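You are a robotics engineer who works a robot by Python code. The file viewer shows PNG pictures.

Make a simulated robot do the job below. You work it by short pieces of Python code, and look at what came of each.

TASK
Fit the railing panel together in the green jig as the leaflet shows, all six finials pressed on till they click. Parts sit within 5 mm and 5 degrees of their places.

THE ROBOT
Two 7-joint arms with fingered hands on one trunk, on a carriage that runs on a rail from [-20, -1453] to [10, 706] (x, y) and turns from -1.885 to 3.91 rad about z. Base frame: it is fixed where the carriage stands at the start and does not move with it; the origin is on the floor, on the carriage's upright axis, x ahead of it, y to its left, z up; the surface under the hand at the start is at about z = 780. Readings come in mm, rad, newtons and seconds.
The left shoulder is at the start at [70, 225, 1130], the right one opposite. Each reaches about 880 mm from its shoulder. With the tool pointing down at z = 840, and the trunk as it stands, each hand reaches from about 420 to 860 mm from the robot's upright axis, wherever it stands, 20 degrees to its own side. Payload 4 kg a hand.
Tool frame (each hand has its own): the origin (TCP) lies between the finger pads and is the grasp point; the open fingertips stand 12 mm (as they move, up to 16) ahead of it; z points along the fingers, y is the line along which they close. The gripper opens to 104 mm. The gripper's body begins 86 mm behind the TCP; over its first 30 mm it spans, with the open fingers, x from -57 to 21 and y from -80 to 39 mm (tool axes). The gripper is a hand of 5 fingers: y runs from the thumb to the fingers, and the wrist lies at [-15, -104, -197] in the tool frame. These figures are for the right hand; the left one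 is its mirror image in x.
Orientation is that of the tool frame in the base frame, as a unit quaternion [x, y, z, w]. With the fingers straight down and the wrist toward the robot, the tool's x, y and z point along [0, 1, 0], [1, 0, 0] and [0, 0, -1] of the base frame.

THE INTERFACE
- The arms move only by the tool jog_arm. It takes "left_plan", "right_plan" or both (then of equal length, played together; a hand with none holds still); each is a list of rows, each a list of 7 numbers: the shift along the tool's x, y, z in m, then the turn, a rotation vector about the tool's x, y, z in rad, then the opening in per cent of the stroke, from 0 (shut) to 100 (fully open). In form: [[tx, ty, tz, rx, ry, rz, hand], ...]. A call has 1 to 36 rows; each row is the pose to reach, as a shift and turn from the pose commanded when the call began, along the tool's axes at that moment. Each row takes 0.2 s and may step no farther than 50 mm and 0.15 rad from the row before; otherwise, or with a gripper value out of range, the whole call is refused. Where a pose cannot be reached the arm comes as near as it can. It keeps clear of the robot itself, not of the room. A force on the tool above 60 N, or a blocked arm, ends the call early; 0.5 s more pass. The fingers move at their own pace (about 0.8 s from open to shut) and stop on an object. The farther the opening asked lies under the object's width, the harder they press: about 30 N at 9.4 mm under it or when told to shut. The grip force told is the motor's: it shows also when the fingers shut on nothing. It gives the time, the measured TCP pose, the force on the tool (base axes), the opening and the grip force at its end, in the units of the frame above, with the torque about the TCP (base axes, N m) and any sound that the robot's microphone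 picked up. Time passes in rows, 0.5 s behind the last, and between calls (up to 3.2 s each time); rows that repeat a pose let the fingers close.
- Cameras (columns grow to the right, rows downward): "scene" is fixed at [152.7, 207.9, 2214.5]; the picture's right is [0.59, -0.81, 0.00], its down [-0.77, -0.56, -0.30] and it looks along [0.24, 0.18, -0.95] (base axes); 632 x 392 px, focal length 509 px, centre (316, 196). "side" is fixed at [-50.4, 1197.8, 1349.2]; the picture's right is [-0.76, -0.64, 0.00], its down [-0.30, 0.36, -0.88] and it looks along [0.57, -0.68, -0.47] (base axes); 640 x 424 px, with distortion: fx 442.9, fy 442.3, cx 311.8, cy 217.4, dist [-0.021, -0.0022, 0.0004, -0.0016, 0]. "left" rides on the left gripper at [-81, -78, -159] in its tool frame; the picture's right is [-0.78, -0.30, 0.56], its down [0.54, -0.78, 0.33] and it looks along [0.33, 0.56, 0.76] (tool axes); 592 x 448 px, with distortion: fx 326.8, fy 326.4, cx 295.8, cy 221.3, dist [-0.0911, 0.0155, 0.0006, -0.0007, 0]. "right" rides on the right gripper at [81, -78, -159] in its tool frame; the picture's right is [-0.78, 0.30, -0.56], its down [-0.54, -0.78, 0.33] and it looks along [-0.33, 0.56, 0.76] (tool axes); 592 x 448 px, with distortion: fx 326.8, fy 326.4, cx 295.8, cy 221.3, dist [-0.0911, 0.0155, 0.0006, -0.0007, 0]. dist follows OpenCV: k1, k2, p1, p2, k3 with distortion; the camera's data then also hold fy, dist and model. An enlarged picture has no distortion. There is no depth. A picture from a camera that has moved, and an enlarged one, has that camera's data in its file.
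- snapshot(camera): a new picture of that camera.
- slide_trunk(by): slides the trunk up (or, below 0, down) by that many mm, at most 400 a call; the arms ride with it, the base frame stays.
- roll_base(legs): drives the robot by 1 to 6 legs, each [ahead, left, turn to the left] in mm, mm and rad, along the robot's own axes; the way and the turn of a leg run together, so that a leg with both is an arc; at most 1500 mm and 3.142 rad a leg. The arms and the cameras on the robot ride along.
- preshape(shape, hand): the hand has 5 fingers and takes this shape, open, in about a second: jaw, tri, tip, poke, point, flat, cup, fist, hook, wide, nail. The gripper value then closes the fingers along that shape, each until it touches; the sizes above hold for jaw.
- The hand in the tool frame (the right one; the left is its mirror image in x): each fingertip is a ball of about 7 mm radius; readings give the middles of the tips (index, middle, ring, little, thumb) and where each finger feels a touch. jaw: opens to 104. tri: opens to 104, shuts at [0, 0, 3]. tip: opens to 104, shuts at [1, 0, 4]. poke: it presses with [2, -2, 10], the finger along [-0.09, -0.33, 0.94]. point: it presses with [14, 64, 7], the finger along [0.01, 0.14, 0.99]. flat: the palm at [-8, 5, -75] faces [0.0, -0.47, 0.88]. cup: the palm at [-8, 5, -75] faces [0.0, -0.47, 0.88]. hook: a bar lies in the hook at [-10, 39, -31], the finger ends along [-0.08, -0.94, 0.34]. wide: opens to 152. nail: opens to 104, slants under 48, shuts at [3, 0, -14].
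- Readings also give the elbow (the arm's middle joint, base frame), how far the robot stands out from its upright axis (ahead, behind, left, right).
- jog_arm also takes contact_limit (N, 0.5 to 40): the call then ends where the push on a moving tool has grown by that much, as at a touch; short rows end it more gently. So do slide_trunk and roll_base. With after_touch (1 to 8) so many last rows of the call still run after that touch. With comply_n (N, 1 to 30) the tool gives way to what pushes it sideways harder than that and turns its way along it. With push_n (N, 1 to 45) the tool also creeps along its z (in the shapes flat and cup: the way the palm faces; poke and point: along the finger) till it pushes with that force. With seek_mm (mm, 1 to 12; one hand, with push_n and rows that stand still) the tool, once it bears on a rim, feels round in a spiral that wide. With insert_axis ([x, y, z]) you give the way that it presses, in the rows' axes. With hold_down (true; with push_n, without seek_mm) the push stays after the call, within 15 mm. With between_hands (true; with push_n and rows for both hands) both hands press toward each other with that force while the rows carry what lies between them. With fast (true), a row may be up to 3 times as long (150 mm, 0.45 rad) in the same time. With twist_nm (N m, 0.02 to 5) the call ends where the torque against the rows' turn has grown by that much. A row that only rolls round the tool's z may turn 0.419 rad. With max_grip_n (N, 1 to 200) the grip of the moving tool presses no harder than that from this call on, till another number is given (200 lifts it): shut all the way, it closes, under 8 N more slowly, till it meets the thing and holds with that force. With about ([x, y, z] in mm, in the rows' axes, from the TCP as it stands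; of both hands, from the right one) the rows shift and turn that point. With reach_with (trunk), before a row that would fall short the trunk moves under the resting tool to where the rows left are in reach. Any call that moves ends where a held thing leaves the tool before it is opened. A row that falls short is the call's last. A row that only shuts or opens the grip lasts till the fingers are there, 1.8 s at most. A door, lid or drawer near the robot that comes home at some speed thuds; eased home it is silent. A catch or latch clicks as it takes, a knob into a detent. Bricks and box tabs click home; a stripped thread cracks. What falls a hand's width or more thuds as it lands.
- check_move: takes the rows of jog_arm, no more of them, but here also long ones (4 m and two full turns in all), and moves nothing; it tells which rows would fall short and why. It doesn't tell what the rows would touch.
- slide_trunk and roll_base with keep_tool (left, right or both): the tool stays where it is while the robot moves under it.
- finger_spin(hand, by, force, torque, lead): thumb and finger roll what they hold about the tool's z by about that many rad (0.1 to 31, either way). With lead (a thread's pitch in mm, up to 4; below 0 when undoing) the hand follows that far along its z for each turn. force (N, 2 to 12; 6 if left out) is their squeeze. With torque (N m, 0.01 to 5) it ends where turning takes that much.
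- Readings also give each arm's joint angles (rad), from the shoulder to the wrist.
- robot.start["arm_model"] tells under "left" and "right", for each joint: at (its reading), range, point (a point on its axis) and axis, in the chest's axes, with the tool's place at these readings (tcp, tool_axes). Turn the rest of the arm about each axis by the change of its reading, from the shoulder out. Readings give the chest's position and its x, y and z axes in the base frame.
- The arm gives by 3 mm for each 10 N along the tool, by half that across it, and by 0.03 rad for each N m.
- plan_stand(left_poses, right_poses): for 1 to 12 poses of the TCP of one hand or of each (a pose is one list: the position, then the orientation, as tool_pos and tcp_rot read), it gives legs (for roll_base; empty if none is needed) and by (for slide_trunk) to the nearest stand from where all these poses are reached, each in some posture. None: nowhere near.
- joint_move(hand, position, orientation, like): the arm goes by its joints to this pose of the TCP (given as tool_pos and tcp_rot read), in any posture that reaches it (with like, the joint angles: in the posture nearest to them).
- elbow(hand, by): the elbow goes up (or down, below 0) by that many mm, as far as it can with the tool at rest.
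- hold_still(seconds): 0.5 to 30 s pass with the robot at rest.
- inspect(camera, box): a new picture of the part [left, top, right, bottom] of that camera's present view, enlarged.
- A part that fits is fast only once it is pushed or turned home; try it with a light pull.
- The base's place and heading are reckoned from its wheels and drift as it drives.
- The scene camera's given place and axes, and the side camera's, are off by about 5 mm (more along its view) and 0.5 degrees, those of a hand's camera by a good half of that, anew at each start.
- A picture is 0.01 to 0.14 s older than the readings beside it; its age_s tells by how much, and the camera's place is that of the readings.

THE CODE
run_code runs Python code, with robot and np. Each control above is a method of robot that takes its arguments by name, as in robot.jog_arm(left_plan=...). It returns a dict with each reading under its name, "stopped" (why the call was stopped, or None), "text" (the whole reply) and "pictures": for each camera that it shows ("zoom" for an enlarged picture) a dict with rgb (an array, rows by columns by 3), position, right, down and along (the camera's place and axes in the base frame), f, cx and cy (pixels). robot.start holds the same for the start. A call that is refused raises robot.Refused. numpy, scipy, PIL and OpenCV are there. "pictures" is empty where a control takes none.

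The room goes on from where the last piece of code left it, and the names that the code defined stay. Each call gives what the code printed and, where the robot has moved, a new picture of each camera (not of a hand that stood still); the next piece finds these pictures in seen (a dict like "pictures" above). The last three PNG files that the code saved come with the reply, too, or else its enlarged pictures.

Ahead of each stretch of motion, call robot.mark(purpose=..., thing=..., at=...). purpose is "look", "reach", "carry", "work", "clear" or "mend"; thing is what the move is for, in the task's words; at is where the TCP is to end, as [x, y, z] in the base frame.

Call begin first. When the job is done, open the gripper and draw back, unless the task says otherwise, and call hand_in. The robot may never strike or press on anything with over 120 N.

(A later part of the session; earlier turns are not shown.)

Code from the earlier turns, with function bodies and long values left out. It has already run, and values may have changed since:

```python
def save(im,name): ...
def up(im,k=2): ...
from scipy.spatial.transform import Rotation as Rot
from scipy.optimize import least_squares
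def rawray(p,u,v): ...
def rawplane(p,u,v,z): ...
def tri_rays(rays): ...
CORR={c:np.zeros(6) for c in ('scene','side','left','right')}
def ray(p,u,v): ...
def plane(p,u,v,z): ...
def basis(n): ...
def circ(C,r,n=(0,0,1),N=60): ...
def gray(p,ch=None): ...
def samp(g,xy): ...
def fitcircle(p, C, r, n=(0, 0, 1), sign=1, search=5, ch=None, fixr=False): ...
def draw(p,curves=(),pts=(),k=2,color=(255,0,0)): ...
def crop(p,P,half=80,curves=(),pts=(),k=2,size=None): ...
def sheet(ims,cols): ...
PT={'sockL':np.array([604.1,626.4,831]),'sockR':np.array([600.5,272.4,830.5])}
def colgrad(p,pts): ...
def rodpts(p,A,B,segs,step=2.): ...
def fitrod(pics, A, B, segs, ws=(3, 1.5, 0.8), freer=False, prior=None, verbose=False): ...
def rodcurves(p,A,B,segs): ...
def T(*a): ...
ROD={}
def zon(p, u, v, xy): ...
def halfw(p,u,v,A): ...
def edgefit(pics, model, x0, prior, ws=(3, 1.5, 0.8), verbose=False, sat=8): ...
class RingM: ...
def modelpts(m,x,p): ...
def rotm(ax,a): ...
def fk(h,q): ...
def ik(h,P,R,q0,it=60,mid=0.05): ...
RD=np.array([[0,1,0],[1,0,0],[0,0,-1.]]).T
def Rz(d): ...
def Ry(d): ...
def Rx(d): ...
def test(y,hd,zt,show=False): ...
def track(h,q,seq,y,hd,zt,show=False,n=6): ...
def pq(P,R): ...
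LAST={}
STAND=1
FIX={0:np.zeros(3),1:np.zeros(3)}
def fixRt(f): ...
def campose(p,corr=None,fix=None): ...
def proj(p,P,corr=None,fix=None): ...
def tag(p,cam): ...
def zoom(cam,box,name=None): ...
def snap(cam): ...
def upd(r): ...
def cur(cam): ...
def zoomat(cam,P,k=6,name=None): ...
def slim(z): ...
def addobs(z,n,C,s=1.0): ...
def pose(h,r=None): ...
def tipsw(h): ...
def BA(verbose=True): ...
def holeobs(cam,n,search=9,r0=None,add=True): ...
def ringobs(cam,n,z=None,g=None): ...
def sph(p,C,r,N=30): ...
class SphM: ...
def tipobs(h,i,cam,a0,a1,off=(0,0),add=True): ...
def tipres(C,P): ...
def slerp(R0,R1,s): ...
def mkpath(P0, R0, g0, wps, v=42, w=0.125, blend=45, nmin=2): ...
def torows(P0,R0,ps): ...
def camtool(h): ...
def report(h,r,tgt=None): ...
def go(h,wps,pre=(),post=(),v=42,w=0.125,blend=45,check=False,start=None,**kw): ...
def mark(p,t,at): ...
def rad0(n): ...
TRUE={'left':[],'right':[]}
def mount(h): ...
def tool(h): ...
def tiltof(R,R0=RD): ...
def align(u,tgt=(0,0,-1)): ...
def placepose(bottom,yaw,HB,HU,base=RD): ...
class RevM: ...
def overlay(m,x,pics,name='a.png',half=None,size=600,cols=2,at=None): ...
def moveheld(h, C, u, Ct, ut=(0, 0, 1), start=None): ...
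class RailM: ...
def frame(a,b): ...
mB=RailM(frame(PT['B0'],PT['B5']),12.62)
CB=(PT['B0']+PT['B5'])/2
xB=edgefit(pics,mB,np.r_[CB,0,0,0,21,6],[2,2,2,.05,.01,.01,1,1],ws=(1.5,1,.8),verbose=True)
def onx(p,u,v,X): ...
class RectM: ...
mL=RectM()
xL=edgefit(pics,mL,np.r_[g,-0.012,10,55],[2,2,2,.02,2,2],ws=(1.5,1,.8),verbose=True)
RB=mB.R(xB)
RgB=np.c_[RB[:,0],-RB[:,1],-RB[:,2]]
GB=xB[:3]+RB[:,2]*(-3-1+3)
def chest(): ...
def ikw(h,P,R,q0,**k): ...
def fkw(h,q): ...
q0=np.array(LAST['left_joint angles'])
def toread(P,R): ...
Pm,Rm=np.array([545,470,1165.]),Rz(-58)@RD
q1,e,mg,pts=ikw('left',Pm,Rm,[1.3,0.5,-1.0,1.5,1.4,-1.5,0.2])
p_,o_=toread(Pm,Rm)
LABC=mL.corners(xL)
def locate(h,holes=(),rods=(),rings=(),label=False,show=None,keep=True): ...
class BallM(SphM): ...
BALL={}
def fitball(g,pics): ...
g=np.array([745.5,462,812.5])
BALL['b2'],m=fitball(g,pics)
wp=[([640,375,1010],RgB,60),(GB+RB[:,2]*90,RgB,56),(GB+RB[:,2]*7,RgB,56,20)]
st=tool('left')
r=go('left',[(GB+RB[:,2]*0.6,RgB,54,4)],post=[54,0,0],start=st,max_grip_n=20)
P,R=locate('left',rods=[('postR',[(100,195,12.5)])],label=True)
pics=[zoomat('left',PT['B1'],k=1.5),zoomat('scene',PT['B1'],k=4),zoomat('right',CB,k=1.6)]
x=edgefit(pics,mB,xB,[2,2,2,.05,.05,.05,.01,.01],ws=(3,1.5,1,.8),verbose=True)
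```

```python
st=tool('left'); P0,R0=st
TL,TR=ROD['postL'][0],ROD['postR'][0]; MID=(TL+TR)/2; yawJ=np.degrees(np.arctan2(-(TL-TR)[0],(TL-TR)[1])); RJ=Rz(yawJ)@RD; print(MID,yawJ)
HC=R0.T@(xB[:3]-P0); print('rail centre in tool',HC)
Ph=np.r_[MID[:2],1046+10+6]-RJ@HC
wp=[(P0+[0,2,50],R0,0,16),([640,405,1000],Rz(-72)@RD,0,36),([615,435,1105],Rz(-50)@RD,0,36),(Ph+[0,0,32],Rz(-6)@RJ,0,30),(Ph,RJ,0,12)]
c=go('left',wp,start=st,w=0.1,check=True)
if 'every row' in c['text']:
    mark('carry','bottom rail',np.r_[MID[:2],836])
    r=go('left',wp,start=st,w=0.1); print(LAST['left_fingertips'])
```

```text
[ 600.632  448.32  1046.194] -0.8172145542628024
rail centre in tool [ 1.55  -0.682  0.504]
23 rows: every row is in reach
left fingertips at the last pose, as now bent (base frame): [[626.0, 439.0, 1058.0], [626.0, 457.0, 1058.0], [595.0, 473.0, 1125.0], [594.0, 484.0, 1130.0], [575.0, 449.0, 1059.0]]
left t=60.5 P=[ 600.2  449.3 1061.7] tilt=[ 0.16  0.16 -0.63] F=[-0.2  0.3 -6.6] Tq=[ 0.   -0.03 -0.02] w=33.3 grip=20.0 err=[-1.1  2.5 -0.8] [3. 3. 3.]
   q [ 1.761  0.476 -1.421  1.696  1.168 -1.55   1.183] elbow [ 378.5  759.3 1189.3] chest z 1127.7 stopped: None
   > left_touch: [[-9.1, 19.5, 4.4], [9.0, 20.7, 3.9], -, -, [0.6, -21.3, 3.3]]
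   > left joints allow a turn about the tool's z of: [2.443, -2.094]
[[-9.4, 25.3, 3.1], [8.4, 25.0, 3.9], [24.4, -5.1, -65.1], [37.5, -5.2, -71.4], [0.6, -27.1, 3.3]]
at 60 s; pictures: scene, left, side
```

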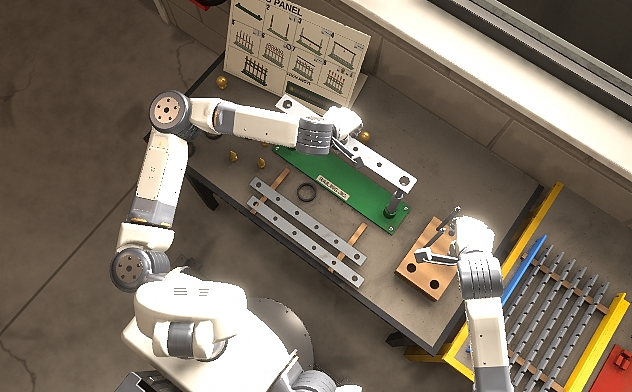

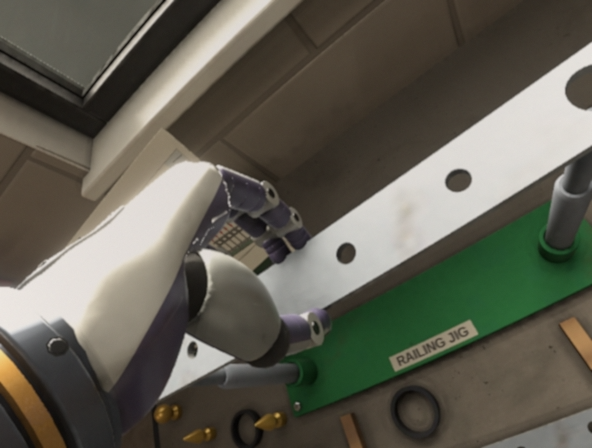

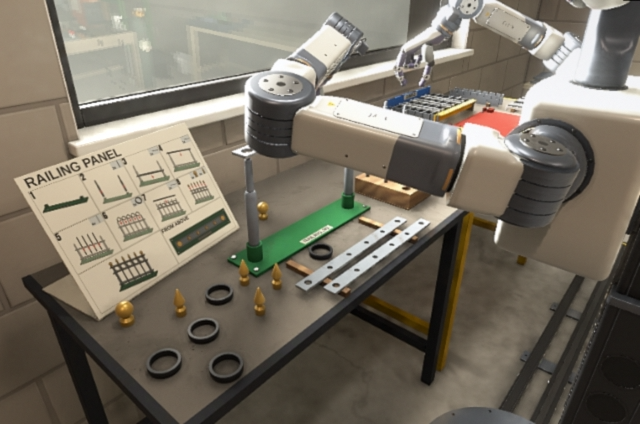

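```python
locate('right',['M0','M1'],[('postR',[(100,195,12.5)]),('bar1',[(22,195,6)])],label=True,show='c.png')
st=locate('left',[],[('postR',[(100,195,12.5)]),('postL',[(100,195,12.5)])],rings=['r5'],label=True,show='b.png'); P0,R0=st
RJ0=frame(np.r_[TR[:2],0],np.r_[TL[:2],0])
def occl(o,P,caps):
    vis=np.ones(len(P),bool)
    for A,B,r in caps:
        for s in np.linspace(0,1,max(2,int(np.linalg.norm(B-A)/(r*.5))+1)):
            C=A+(B-A)*s; d=P-o; L=np.linalg.norm(d,axis=1); d=d/L[:,None]; t=np.clip(d@(C-o),0,L)
            vis&=np.linalg.norm(o+d*t[:,None]-C,axis=1)>r
    return vis
def armcaps(o):
    caps=[]
    for h in('left','right'):
        P,R=pose(h); sx=1 if h=='right' else -1; T_=lambda *v:P+R@(np.array(v,float)*[sx,1,1]); own=np.linalg.norm(o-T_(81,-78,-159))<25
        _,_,pts=fkw(h,LAST[h+'_joint angles']); tp=tipsw(h)
        caps+=[(pts[1],pts[3],62),(pts[3],pts[5],56),(pts[5],T_(-15,-65,-145),42),(T_(-18,-50,-125),T_(-18,15,-90),36),(T_(5,-35,-85),T_(3,-33,-55),17),(T_(3,-33,-55),tp[4],11)]
        for i in(0,1): k=T_(*( [9,-9][i],max(30,(R.T@(tp[i]-P))[1]+10),-38)); caps+=[(T_([5,-12][i],20,-85),k,11),(k,tp[i],10)]
        if not own: caps+=[(T_(81,-78,-159),T_(90,-88,-178),28),(T_(85,-85,-170),T_(10,-75,-160),12)]
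    return caps
_cc={}
def vismask(o,L,P):
    k=(LAST['time_s'],tuple(o.round()))
    if k not in _cc: _cc[k]=armcaps(o)
    return occl(o,P,_cc[k])
def edgefit(pics,model,x0,prior,ws=(3,1.5,0.8),verbose=False,sat=8,occ=False):
    x=np.array(x0,float); x0=x.copy(); prior=np.array(prior,float)
    for w in ws:
        data=[]
        for p in pics:
            o,_=campose(p); P,n,use=model(x,o); tn=model._t
            if occ: use=use&vismask(o,None,P)
            s=np.arange(-w,w+.001,0.05); d,ok=colgrad(p,P[:,None]+n[:,None]*s[None,:,None])
            i=d.argmax(1); m=d.max(1); ok&=(i>0)&(i<len(s)-1)&use
            uv=proj(p,P+n*s[i][:,None]); g=(proj(p,P+n*0.1)-proj(p,P))/0.1; pxmm=np.linalg.norm(g,axis=1)
            tt=proj(p,P+tn*0.1)-proj(p,P); tt/=np.linalg.norm(tt,axis=1)[:,None]+1e-9; nn=np.c_[-tt[:,1],tt[:,0]]
            st=np.clip(m/0.05/np.maximum(pxmm,1e-3)/sat,0,1)*ok
            data.append((p,o,uv,nn,st,np.linalg.norm(P-o,axis=1)/p['f']))
        def res(x): return np.concatenate([st*sc*np.sum((proj(p,model(x,o)[0])-uv)*nn,1) for p,o,uv,nn,st,sc in data]+[0.2*(x-x0)/prior])
        f=least_squares(res,x,x_scale=np.minimum(prior,1),loss='cauchy',f_scale=0.2*w/1.5+.05); x=f.x
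    if verbose:
        for p,o,uv,nn,st,sc in data:
            e=sc*np.sum((proj(p,model(x,o)[0])-uv)*nn,1); print('   ',p['cam'],int((st>0.3).sum()),np.round(np.median(np.abs(e[st>0.3])),2) if (st>0.3).any() else None,end='')
        print()
    return x
def modelpts(m,x,p,occ=True):
    o=campose(p)[0]; P,n,u=m(x,o); return P[u&vismask(o,None,P)] if occ else P[u]
def railpics(C,left=True):
    e=RJ0[:,0]
    ps=[zoomat('scene',C-e*130,k=5),zoomat('scene',C+e*130,k=5),zoomat('side',C+e*150,k=5),zoomat('side',C-e*130,k=5),zoomat('right',C-e*150,k=2.2),zoomat('left',C-e*80,k=1.4)]
    return [p for p in ps if p is not None]
def railrep(m,x,targets=None):
    R=m.R(x); print('rail centre',x[:3].round(2),'pitch/roll/yaw deg',np.degrees([np.arcsin(R[2,0]),np.arcsin(R[2,1]),x[5]]).round(2),'ends z',m.hole(x,0)[2].round(1),m.hole(x,5)[2].round(1))
    for i,n in((0,'postR'),(5,'postL')):
        H=m.hole(x,i); A,B=ROD[n]; Q=A+(B-A)*(H[2]-A[2])/(B[2]-A[2]); print('   hole',i,'off post by',(H-Q)[:2].round(2))
mB=RailM(RJ0,12.62); C=P0+R0@HC; pics=railpics(C)
x=edgefit(pics,mB,np.r_[C,0,0,0,21.1,5.9],[5,5,5,.05,.05,.05,.01,.01],ws=(6,4,2.5,1.5,.8),verbose=True,occ=True); railrep(mB,x)
overlay(mB,x,pics,size=560,cols=3)
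```

```text
locate right dq [-0.  -0.3  0.5 -2.9  0.2 -0.9] rms 2.64 n 9
  locate left dq [-0.   0.  -0.3 -0.7 -0.1  0.7] rms 1.04 n 9
    scene 142 0.06    scene 40 0.04    side 55 0.05    side 0 None    right 137 0.13    left 168 0.1
rail centre [ 599.36  449.96 1060.55] pitch/roll/yaw deg [-2.71  0.08  0.3 ] ends z 1068.9 1052.2
   hole 0 off post by [-0.31  1.91]
   hole 5 off post by [-2.22  1.34]
at 60 s; pictures: c.png, b.png, a.png
```

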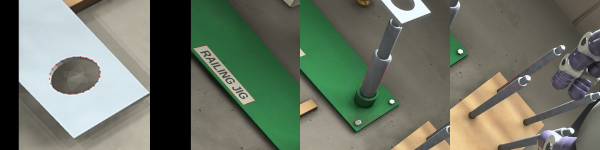

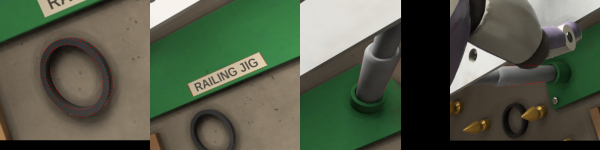

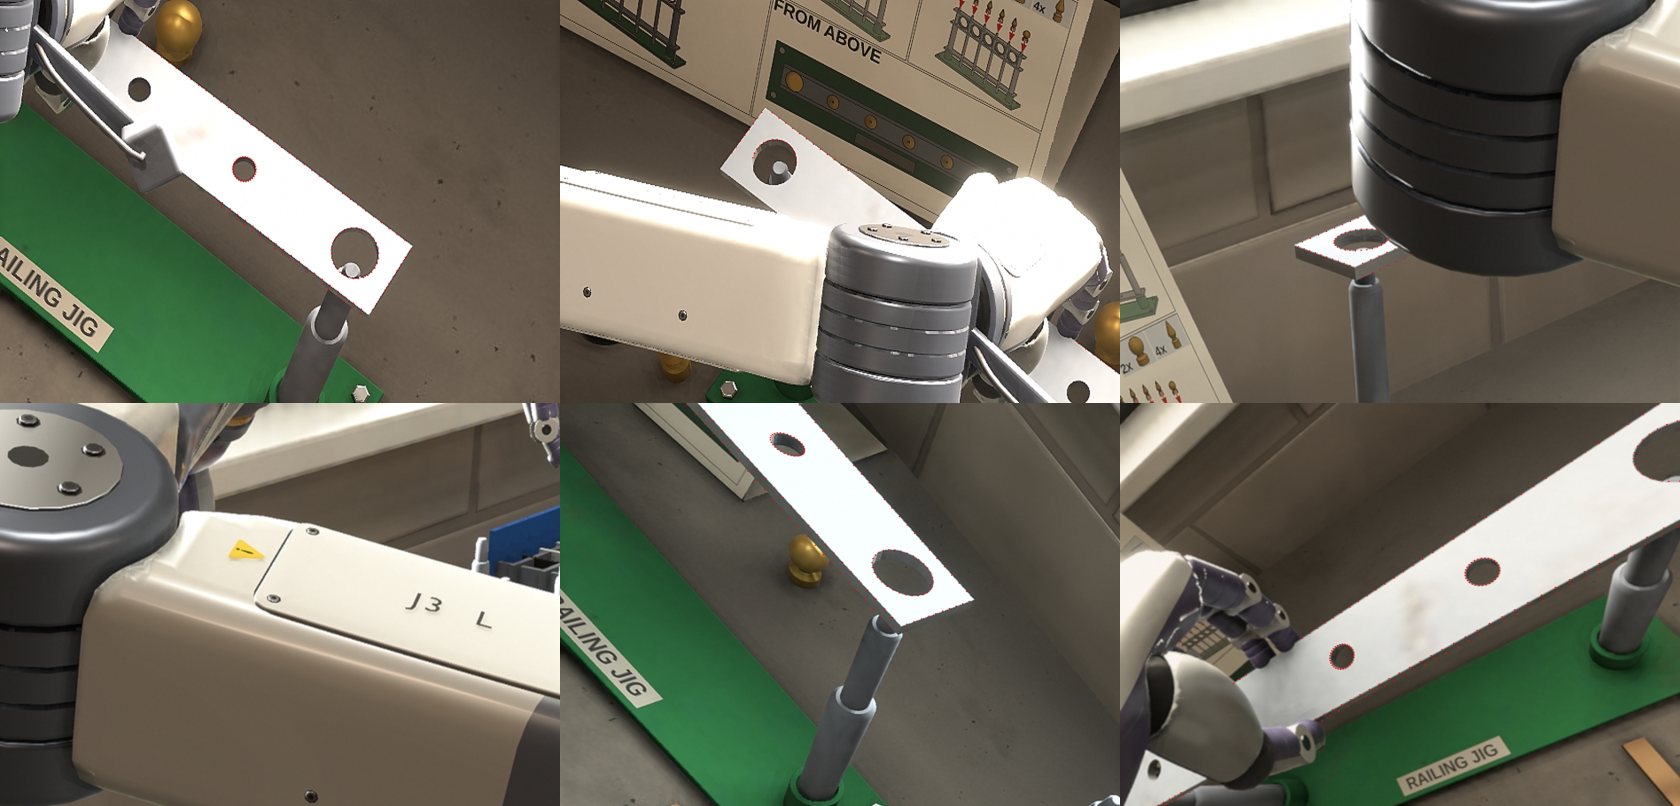

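```python
def postat(n,z): A,B=ROD[n]; return A+(B-A)*(z-A[2])/(B[2]-A[2])
def railtarget(m,x,z,st):
    a,b=postat('postR',z),postat('postL',z); D=frame(a,b)@m.R(x).T; return (a+b)/2+D@(st[0]-x[:3]),D@st[1]
st=tool('left')
P1,R1=railtarget(mB,x,1057,st); P2,R2=railtarget(mB,x,974,st)
r=go('left',[(P1,R1,0,6),(P2,R2,0,14)],start=st,w=0.03,blend=3)
C=x[:3]+(P2-st[0]); locate('left',[],[('postR',[(100,195,12.5)])],rings=['r5'],label=True); locate('right',['M0','M1'],[('postR',[(100,195,12.5)])],label=True)
pics=railpics(C)
x=edgefit(pics,mB,np.r_[C,0,0,0,21.1,5.9],[5,5,5,.05,.05,.05,.01,.01],ws=(4,2.5,1.5,.8),verbose=True,occ=True); railrep(mB,x)
overlay(mB,x,pics,size=560,cols=3)
```

```text
left t=63.0 P=[602.8 446.2 976.3] tilt=[ 3.    0.08 -0.87] F=[-0.3  0.1 -6.7] Tq=[ 0.    0.   -0.04] w=33.8 grip=20.0 err=[ 0.6 -1.   1.1] [ 4.  1. -1.]
   q [ 1.66   0.471 -1.536  1.745  1.031 -1.477  1.255] elbow [ 385.5  756.4 1152.3] chest z 1125.3 stopped: None
   > left_touch: [[-9.0, 19.8, 3.9], [8.3, 19.9, 3.5], -, -, [0.1, -22.1, 3.8]]
   > left joints allow a turn about the tool's z of: [2.618, -2.269]
  locate left dq [-1.4 -0.1  0.4  0.4  0.6  0.7] rms 1.1 n 7
  locate right dq [-1.   0.4 -0.2 -1.8  2.3 -0.7] rms 0.68 n 7
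    scene 141 0.05    scene 87 0.06    side 75 0.07    side 3 0.1    right 197 0.17    left 175 0.19
rail centre [601.34 448.37 974.44] pitch/roll/yaw deg [ 0.24 -0.76  0.08] ends z 973.7 975.2
   hole 0 off post by [0.86 0.19]
   hole 5 off post by [0.67 0.2 ]
at 63 s; pictures: scene, left, side, a.png
```

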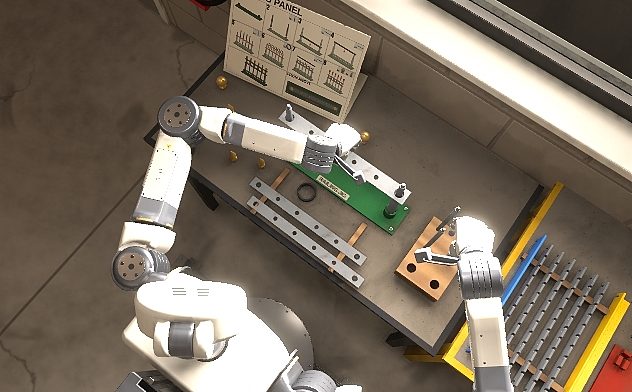

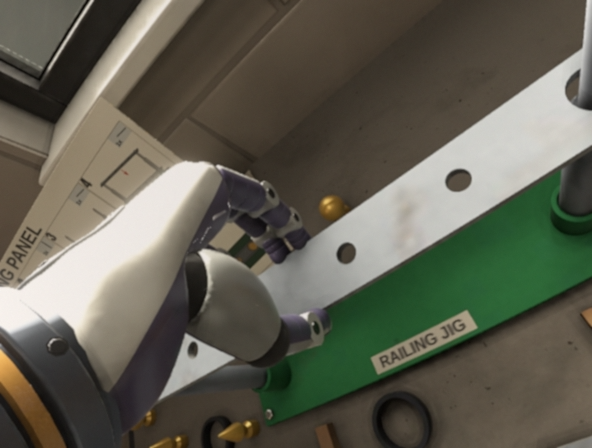

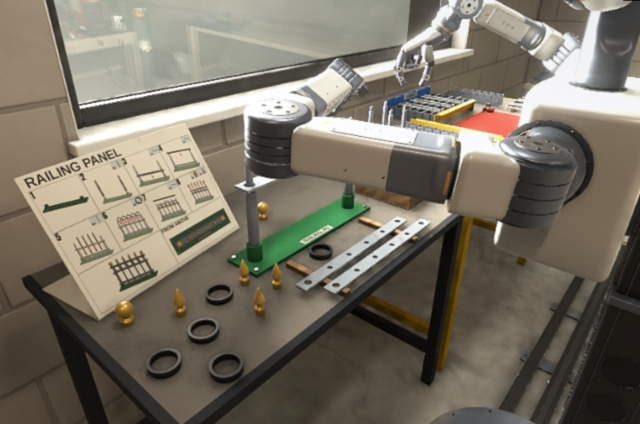

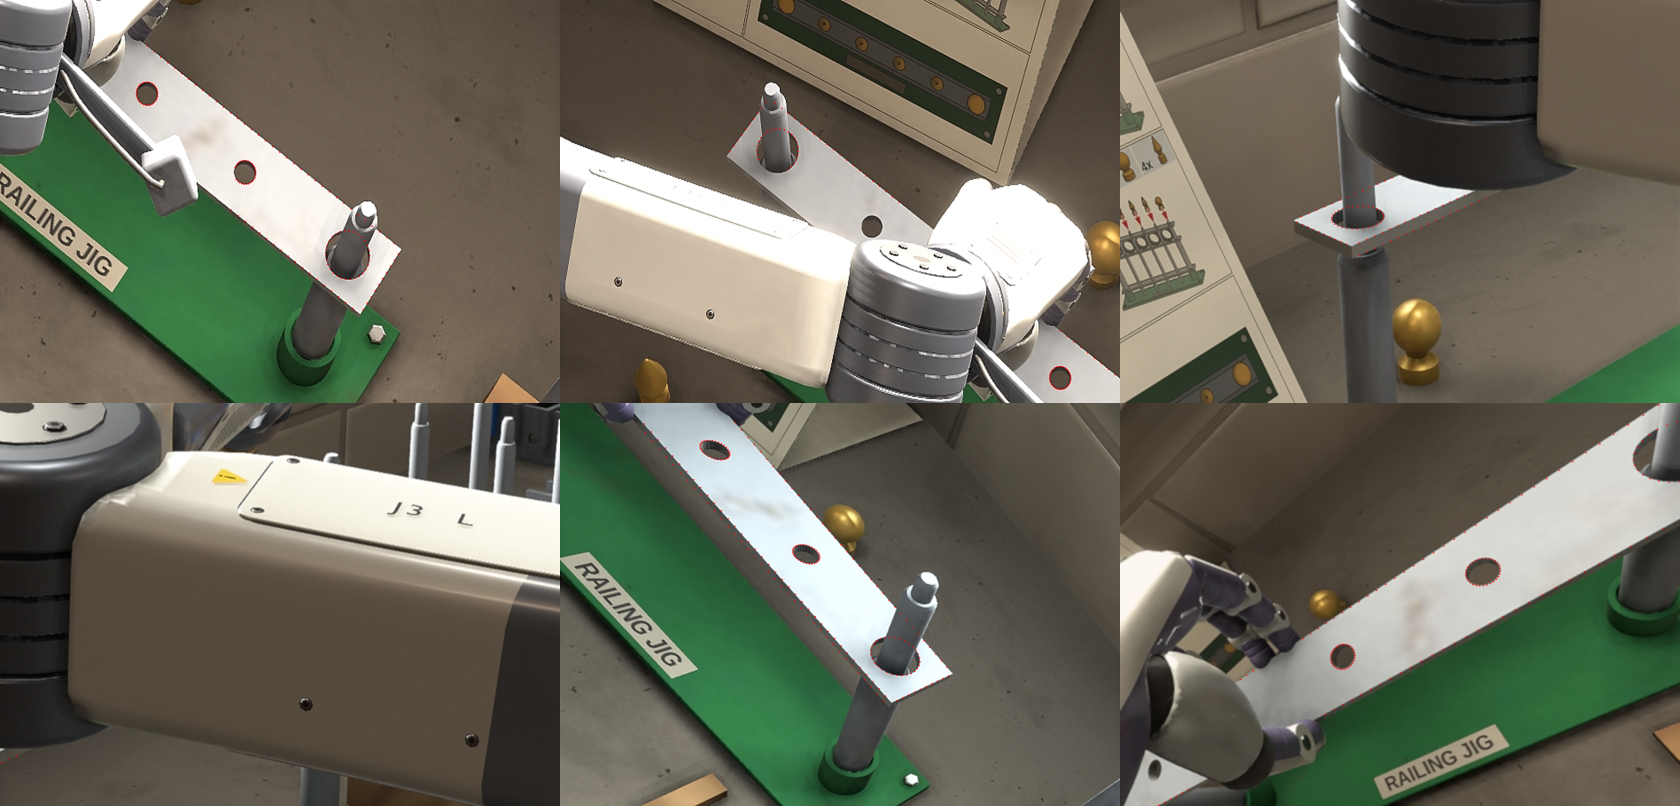

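```python
st=tool('left')
P1,R1=railtarget(mB,x,970,st); P2,R2=railtarget(mB,x,935,st)
r=go('left',[(P1,R1,0,3),(P2,R2,0,4)],start=st,w=0.01,blend=2,contact_limit=4)
C=x[:3]+(pose('left')[0]-st[0]); locate('left',[],[],rings=['r5'],label=True); locate('right',['M0','M1'],[],label=True)
pics=railpics(C)
x=edgefit(pics,mB,np.r_[C,0,0,0,21.1,5.9],[5,5,5,.05,.05,.05,.01,.01],ws=(4,2.5,1.5,.8),verbose=True,occ=True); railrep(mB,x)
overlay(mB,x,pics,size=560,cols=3)
```

```text
left t=66.0 P=[602.2 445.3 936.5] tilt=[ 2.75  0.49 -0.95] F=[-0.5 -1.2 -6.6] Tq=[-0.01  0.01  0.02] w=33.6 grip=19.9 err=[-0.2 -2.  -0.2] [ 1. -5. -1.]
   q [ 1.588  0.476 -1.564  1.754  0.965 -1.435  1.286] elbow [ 387.5  755.6 1131.6] chest z 1125.4 stopped: None
   > left_touch: [[-9.6, 19.9, 4.6], [8.8, 19.9, 4.1], -, -, [0.8, -21.5, 2.9]]
   > left joints allow a turn about the tool's z of: [2.793, -2.443]
  locate left dq [ 0.2 -0.9  1.2  1.4  0.1 -0.9] rms 0.3 n 5
  locate right dq [-0.1  0.3  0.2 -2.2  0.7 -0.4] rms 0.31 n 5
    scene 145 0.1    scene 81 0.1    side 76 0.05    side 10 0.08    right 201 0.07    left 171 0.06
rail centre [600.51 447.91 934.1 ] pitch/roll/yaw deg [-0.48 -0.03  0.16] ends z 935.6 932.6
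   hole 0 off post by [ 0.19 -0.25]
   hole 5 off post by [-0.26 -0.12]
at 66 s; pictures: scene, left, side, a.png
```

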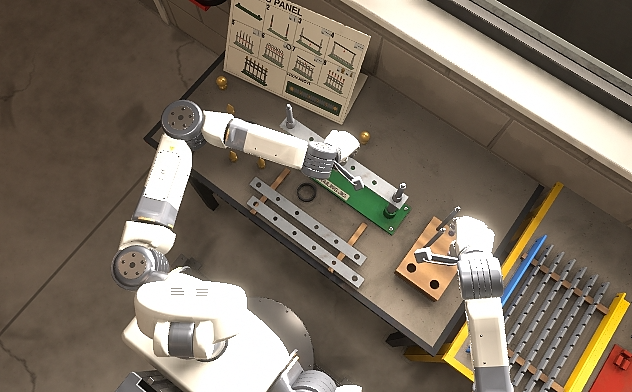

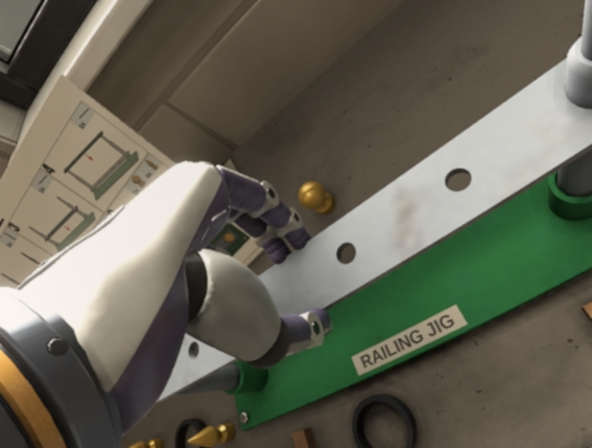

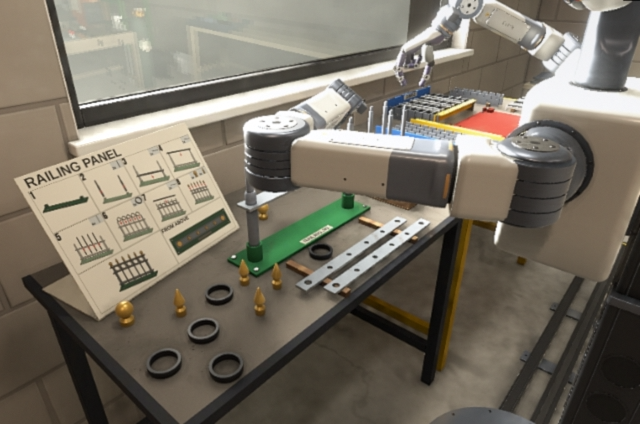

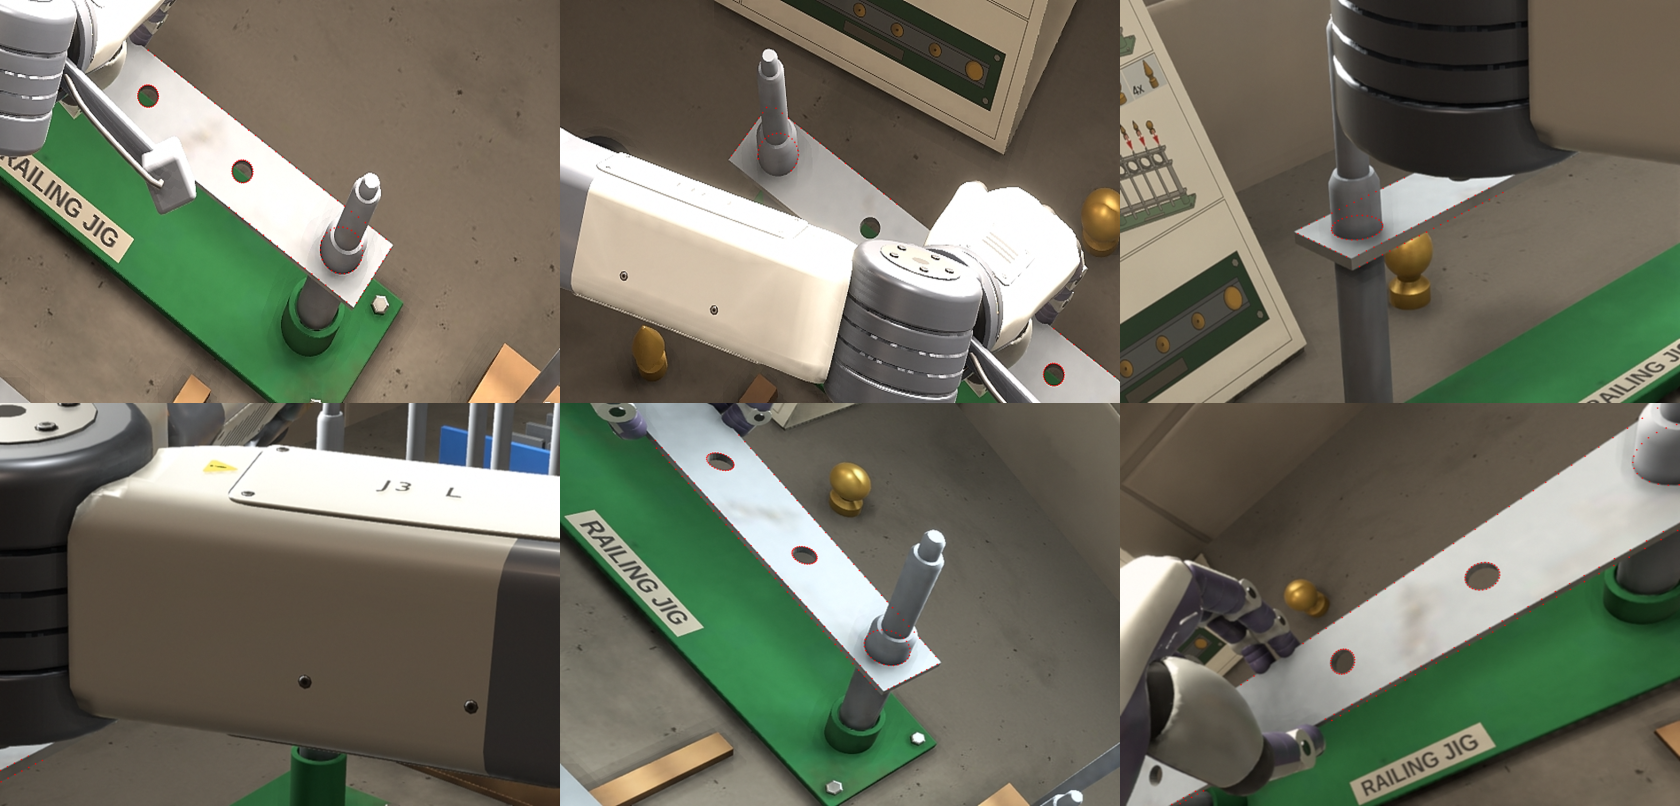

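```python
st=tool('left')
P2,R2=railtarget(mB,x,834,st)
r=go('left',[(P2,R2,0,5)],start=st,contact_limit=7)
C=x[:3]+(pose('left')[0]-st[0]); locate('left',[],[],rings=['r5'],label=True); locate('right',['M0','M1'],[],label=True)
pics=railpics(C)
x=edgefit(pics,mB,np.r_[C,0,0,0,21.1,5.9],[5,5,5,.05,.05,.05,.01,.01],ws=(4,2.5,1.5,.8),verbose=True,occ=True); railrep(mB,x)
overlay(mB,x,pics,size=560,cols=3)
```

```text
left t=70.8 P=[602.2 444.9 838. ] tilt=[ 3.    0.73 -0.95] F=[-0.5  0.9 -2.7] Tq=[ 0.03 -0.1  -0.01] w=33.6 grip=20.5 err=[-0.  -2.1  2. ] [-1.  5. -0.]
   q [ 1.442  0.456 -1.67   1.712  0.794 -1.314  1.365] elbow [ 386.2  747.1 1086. ] chest z 1126.2 stopped: None
   > left_touch: [[-9.3, 20.0, 3.9], [9.1, 19.8, 3.6], -, -, [-0.6, -21.3, 2.7]]
   > left joints allow a turn about the tool's z of: [2.793, -2.443]
  locate left dq [-0.   0.6 -0.2 -1.3 -0.1 -1. ] rms 0.3 n 4
  locate right dq [-0.2  0.3  0.1 -2.4  0.6 -0.2] rms 0.22 n 5
    scene 138 0.1    scene 88 0.1    side 144 0.05    side 70 0.05    right 184 0.07    left 176 0.06
rail centre [600.52 447.3  836.33] pitch/roll/yaw deg [0.05 0.1  0.26] ends z 836.2 836.5
   hole 0 off post by [ 0.37 -0.82]
   hole 5 off post by [-0.29 -0.4 ]
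at 71 s; pictures: scene, left, side, a.png
```

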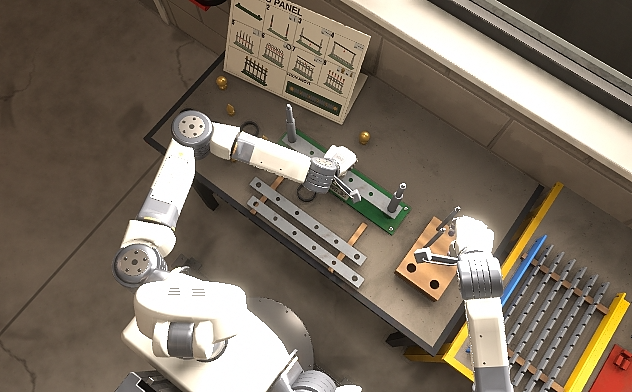

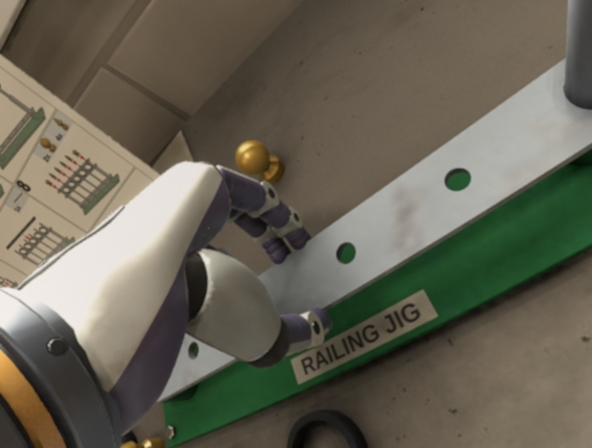

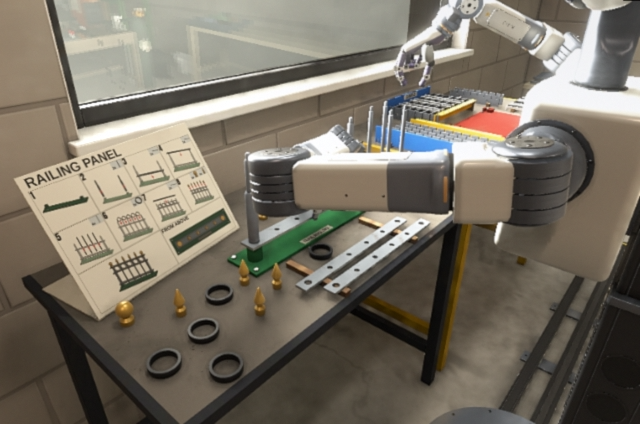

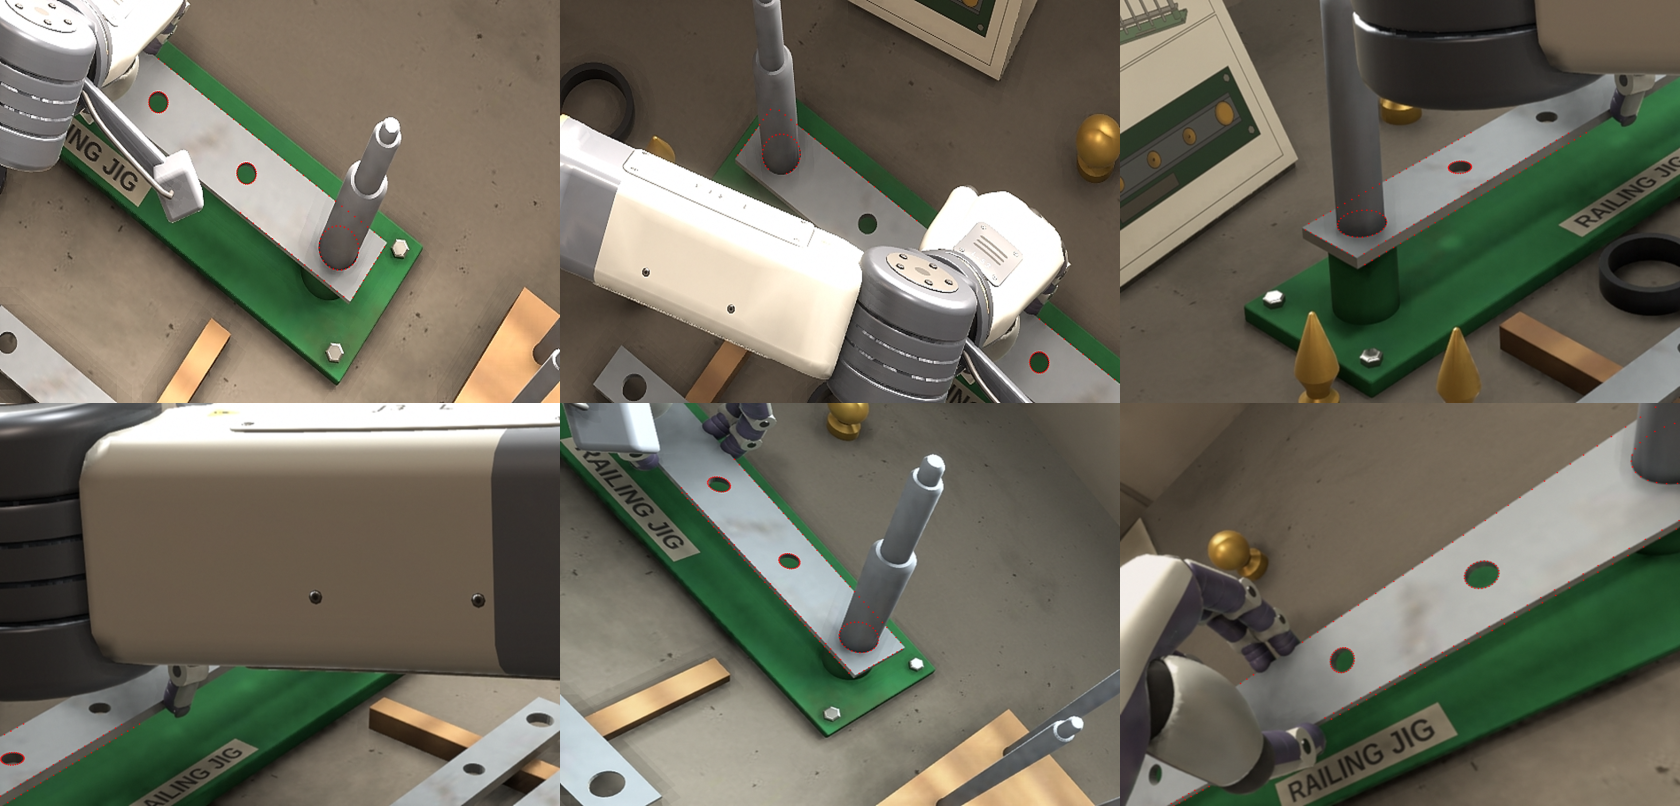

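```python
st=tool('left'); P0,R0=st; xBfin=x.copy()
Gb=BALL['b2'][:3]+[-0.5,0,2.5]; Rb=Rz(8)@RD
wp=[(P0+[0,0,45],R0,54,20),(Gb+[0,0,62],Rb,46,35),(Gb,Rb,46,16)]
c=go('left',wp,pre=[54],start=st,check=True,blend=25)
if 'every row' in c['text']:
    mark('reach','ball finial behind the jig',Gb)
    r=go('left',wp,pre=[54],start=st,blend=25)
    locate('right',['M0','M1'],[],label=True); P,R=locate('left',[],[('postR',[(100,195,12.5)])]); print(P-Gb,tiltof(R,Rb),LAST['left_fingertips'])
    z=zoomat('left',Gb,k=3); save(draw(z,[sph(z,BALL['b2'][:3],15.8)]+[sph(z,P+R@t,7) for t in np.array(LAST['left_fingertips'])]),'a.png'); zoomat('right',Gb,k=4,name='b.png')
```

```text
13 rows: every row is in reach
left fingertips at the last pose, as now bent (base frame): [[769.0, 456.0, 808.0], [767.0, 474.0, 808.0], [735.0, 486.0, 878.0], [733.0, 497.0, 884.0], [718.0, 457.0, 810.0]]
left t=74.5 P=[741.4 459.7 813.8] tilt=[-0.    0.49  8.05] F=[-0.4  0.3  0.6] Tq=[0.01 0.   0.01] w=47.0 grip=0.0 err=[-2.5 -2.1 -1.4] [-1.  8.  1.]
   q [ 1.382  0.229 -1.611  1.018  0.876 -1.072  1.14 ] elbow [ 404.1  673.4 1063.8] chest z 1130.3 stopped: None
   > left joints allow a turn about the tool's z of: [1.222, -0.873]
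  locate right dq [-0.3 -0.6  0.5 -0.3  0.6  0.5] rms 0.29 n 5
  no landmarks
[-1.178 -1.804 -1.708] [-0.08  0.4   0.06] [[-8.9, 30.6, 3.6], [8.5, 31.0, 3.7], [24.7, -7.5, -56.5], [36.6, -7.8, -61.9], [0.0, -31.6, 2.7]]
at 75 s; pictures: scene, left, side, a.png, b.png
```

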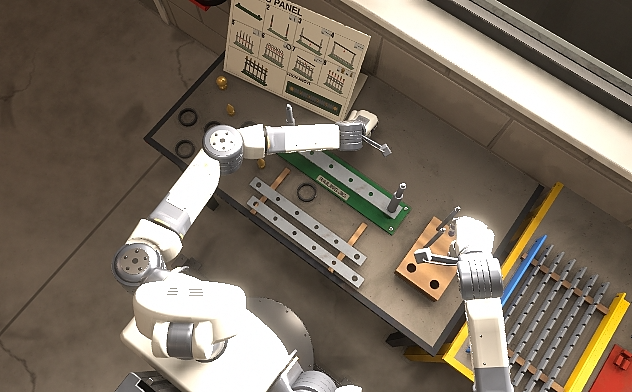

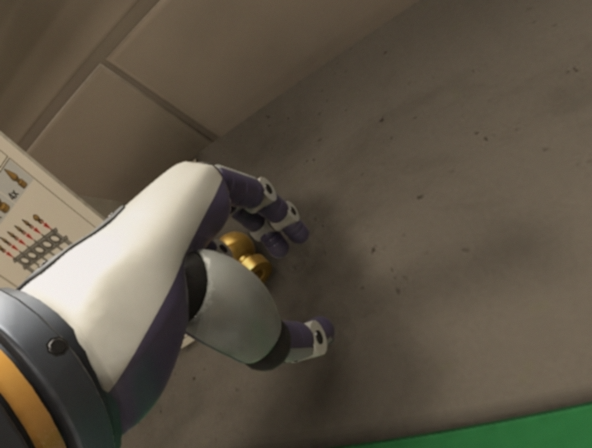

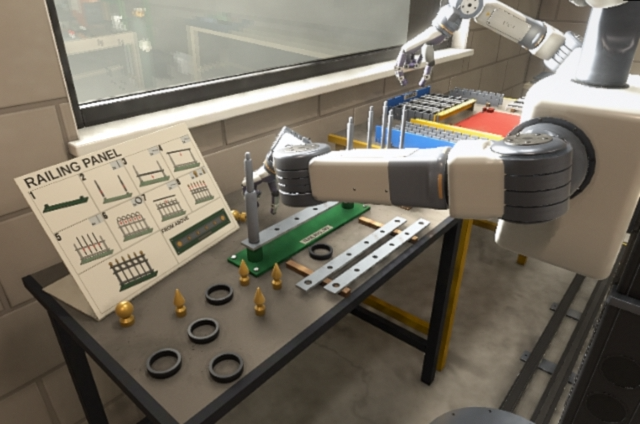

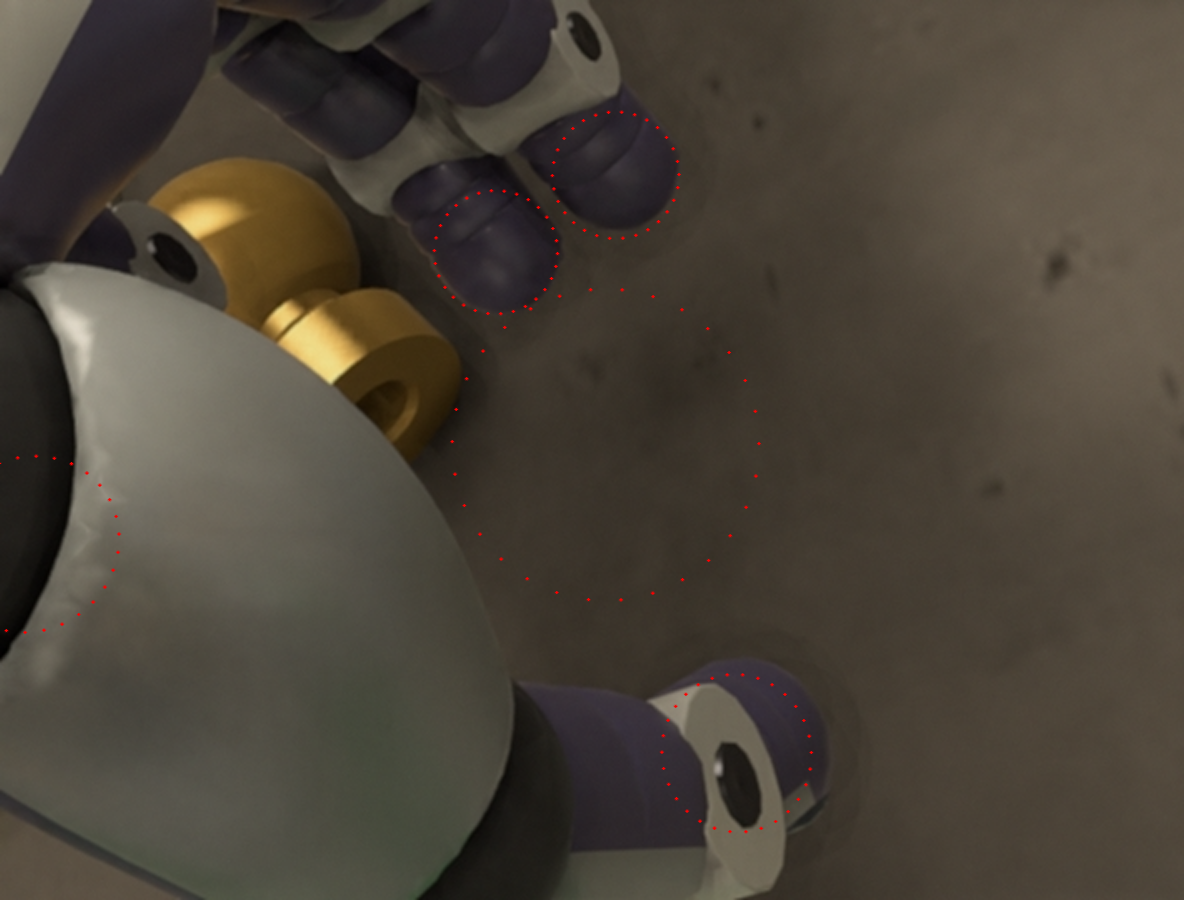

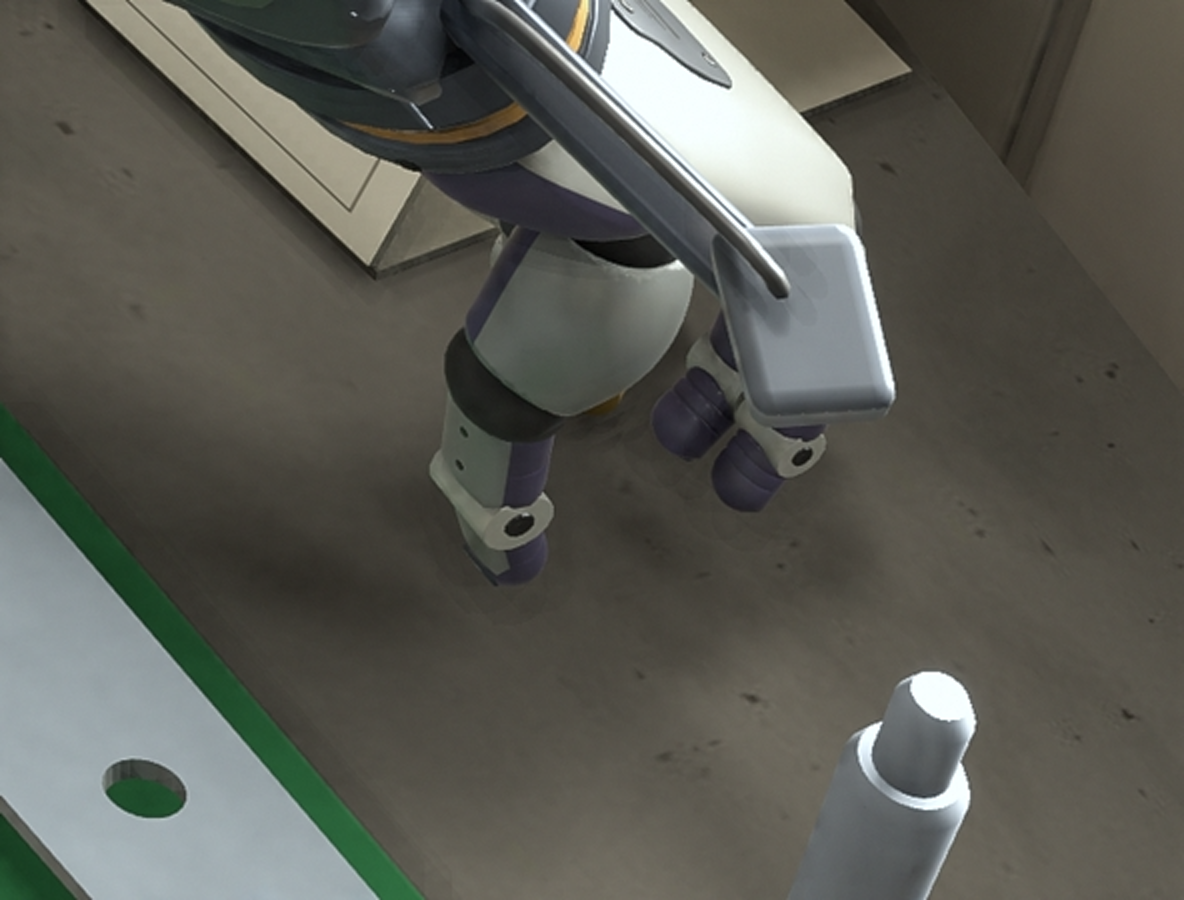

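```python
g=np.array([765,510,796.])
zs_=zoomat('side',g,name='a.png'); zl_=zoomat('left',g,k=3,name='b.png'); zc_=zoomat('scene',g,name='c.png')
```

```text
at 75 s; pictures: a.png, b.png, c.png
```

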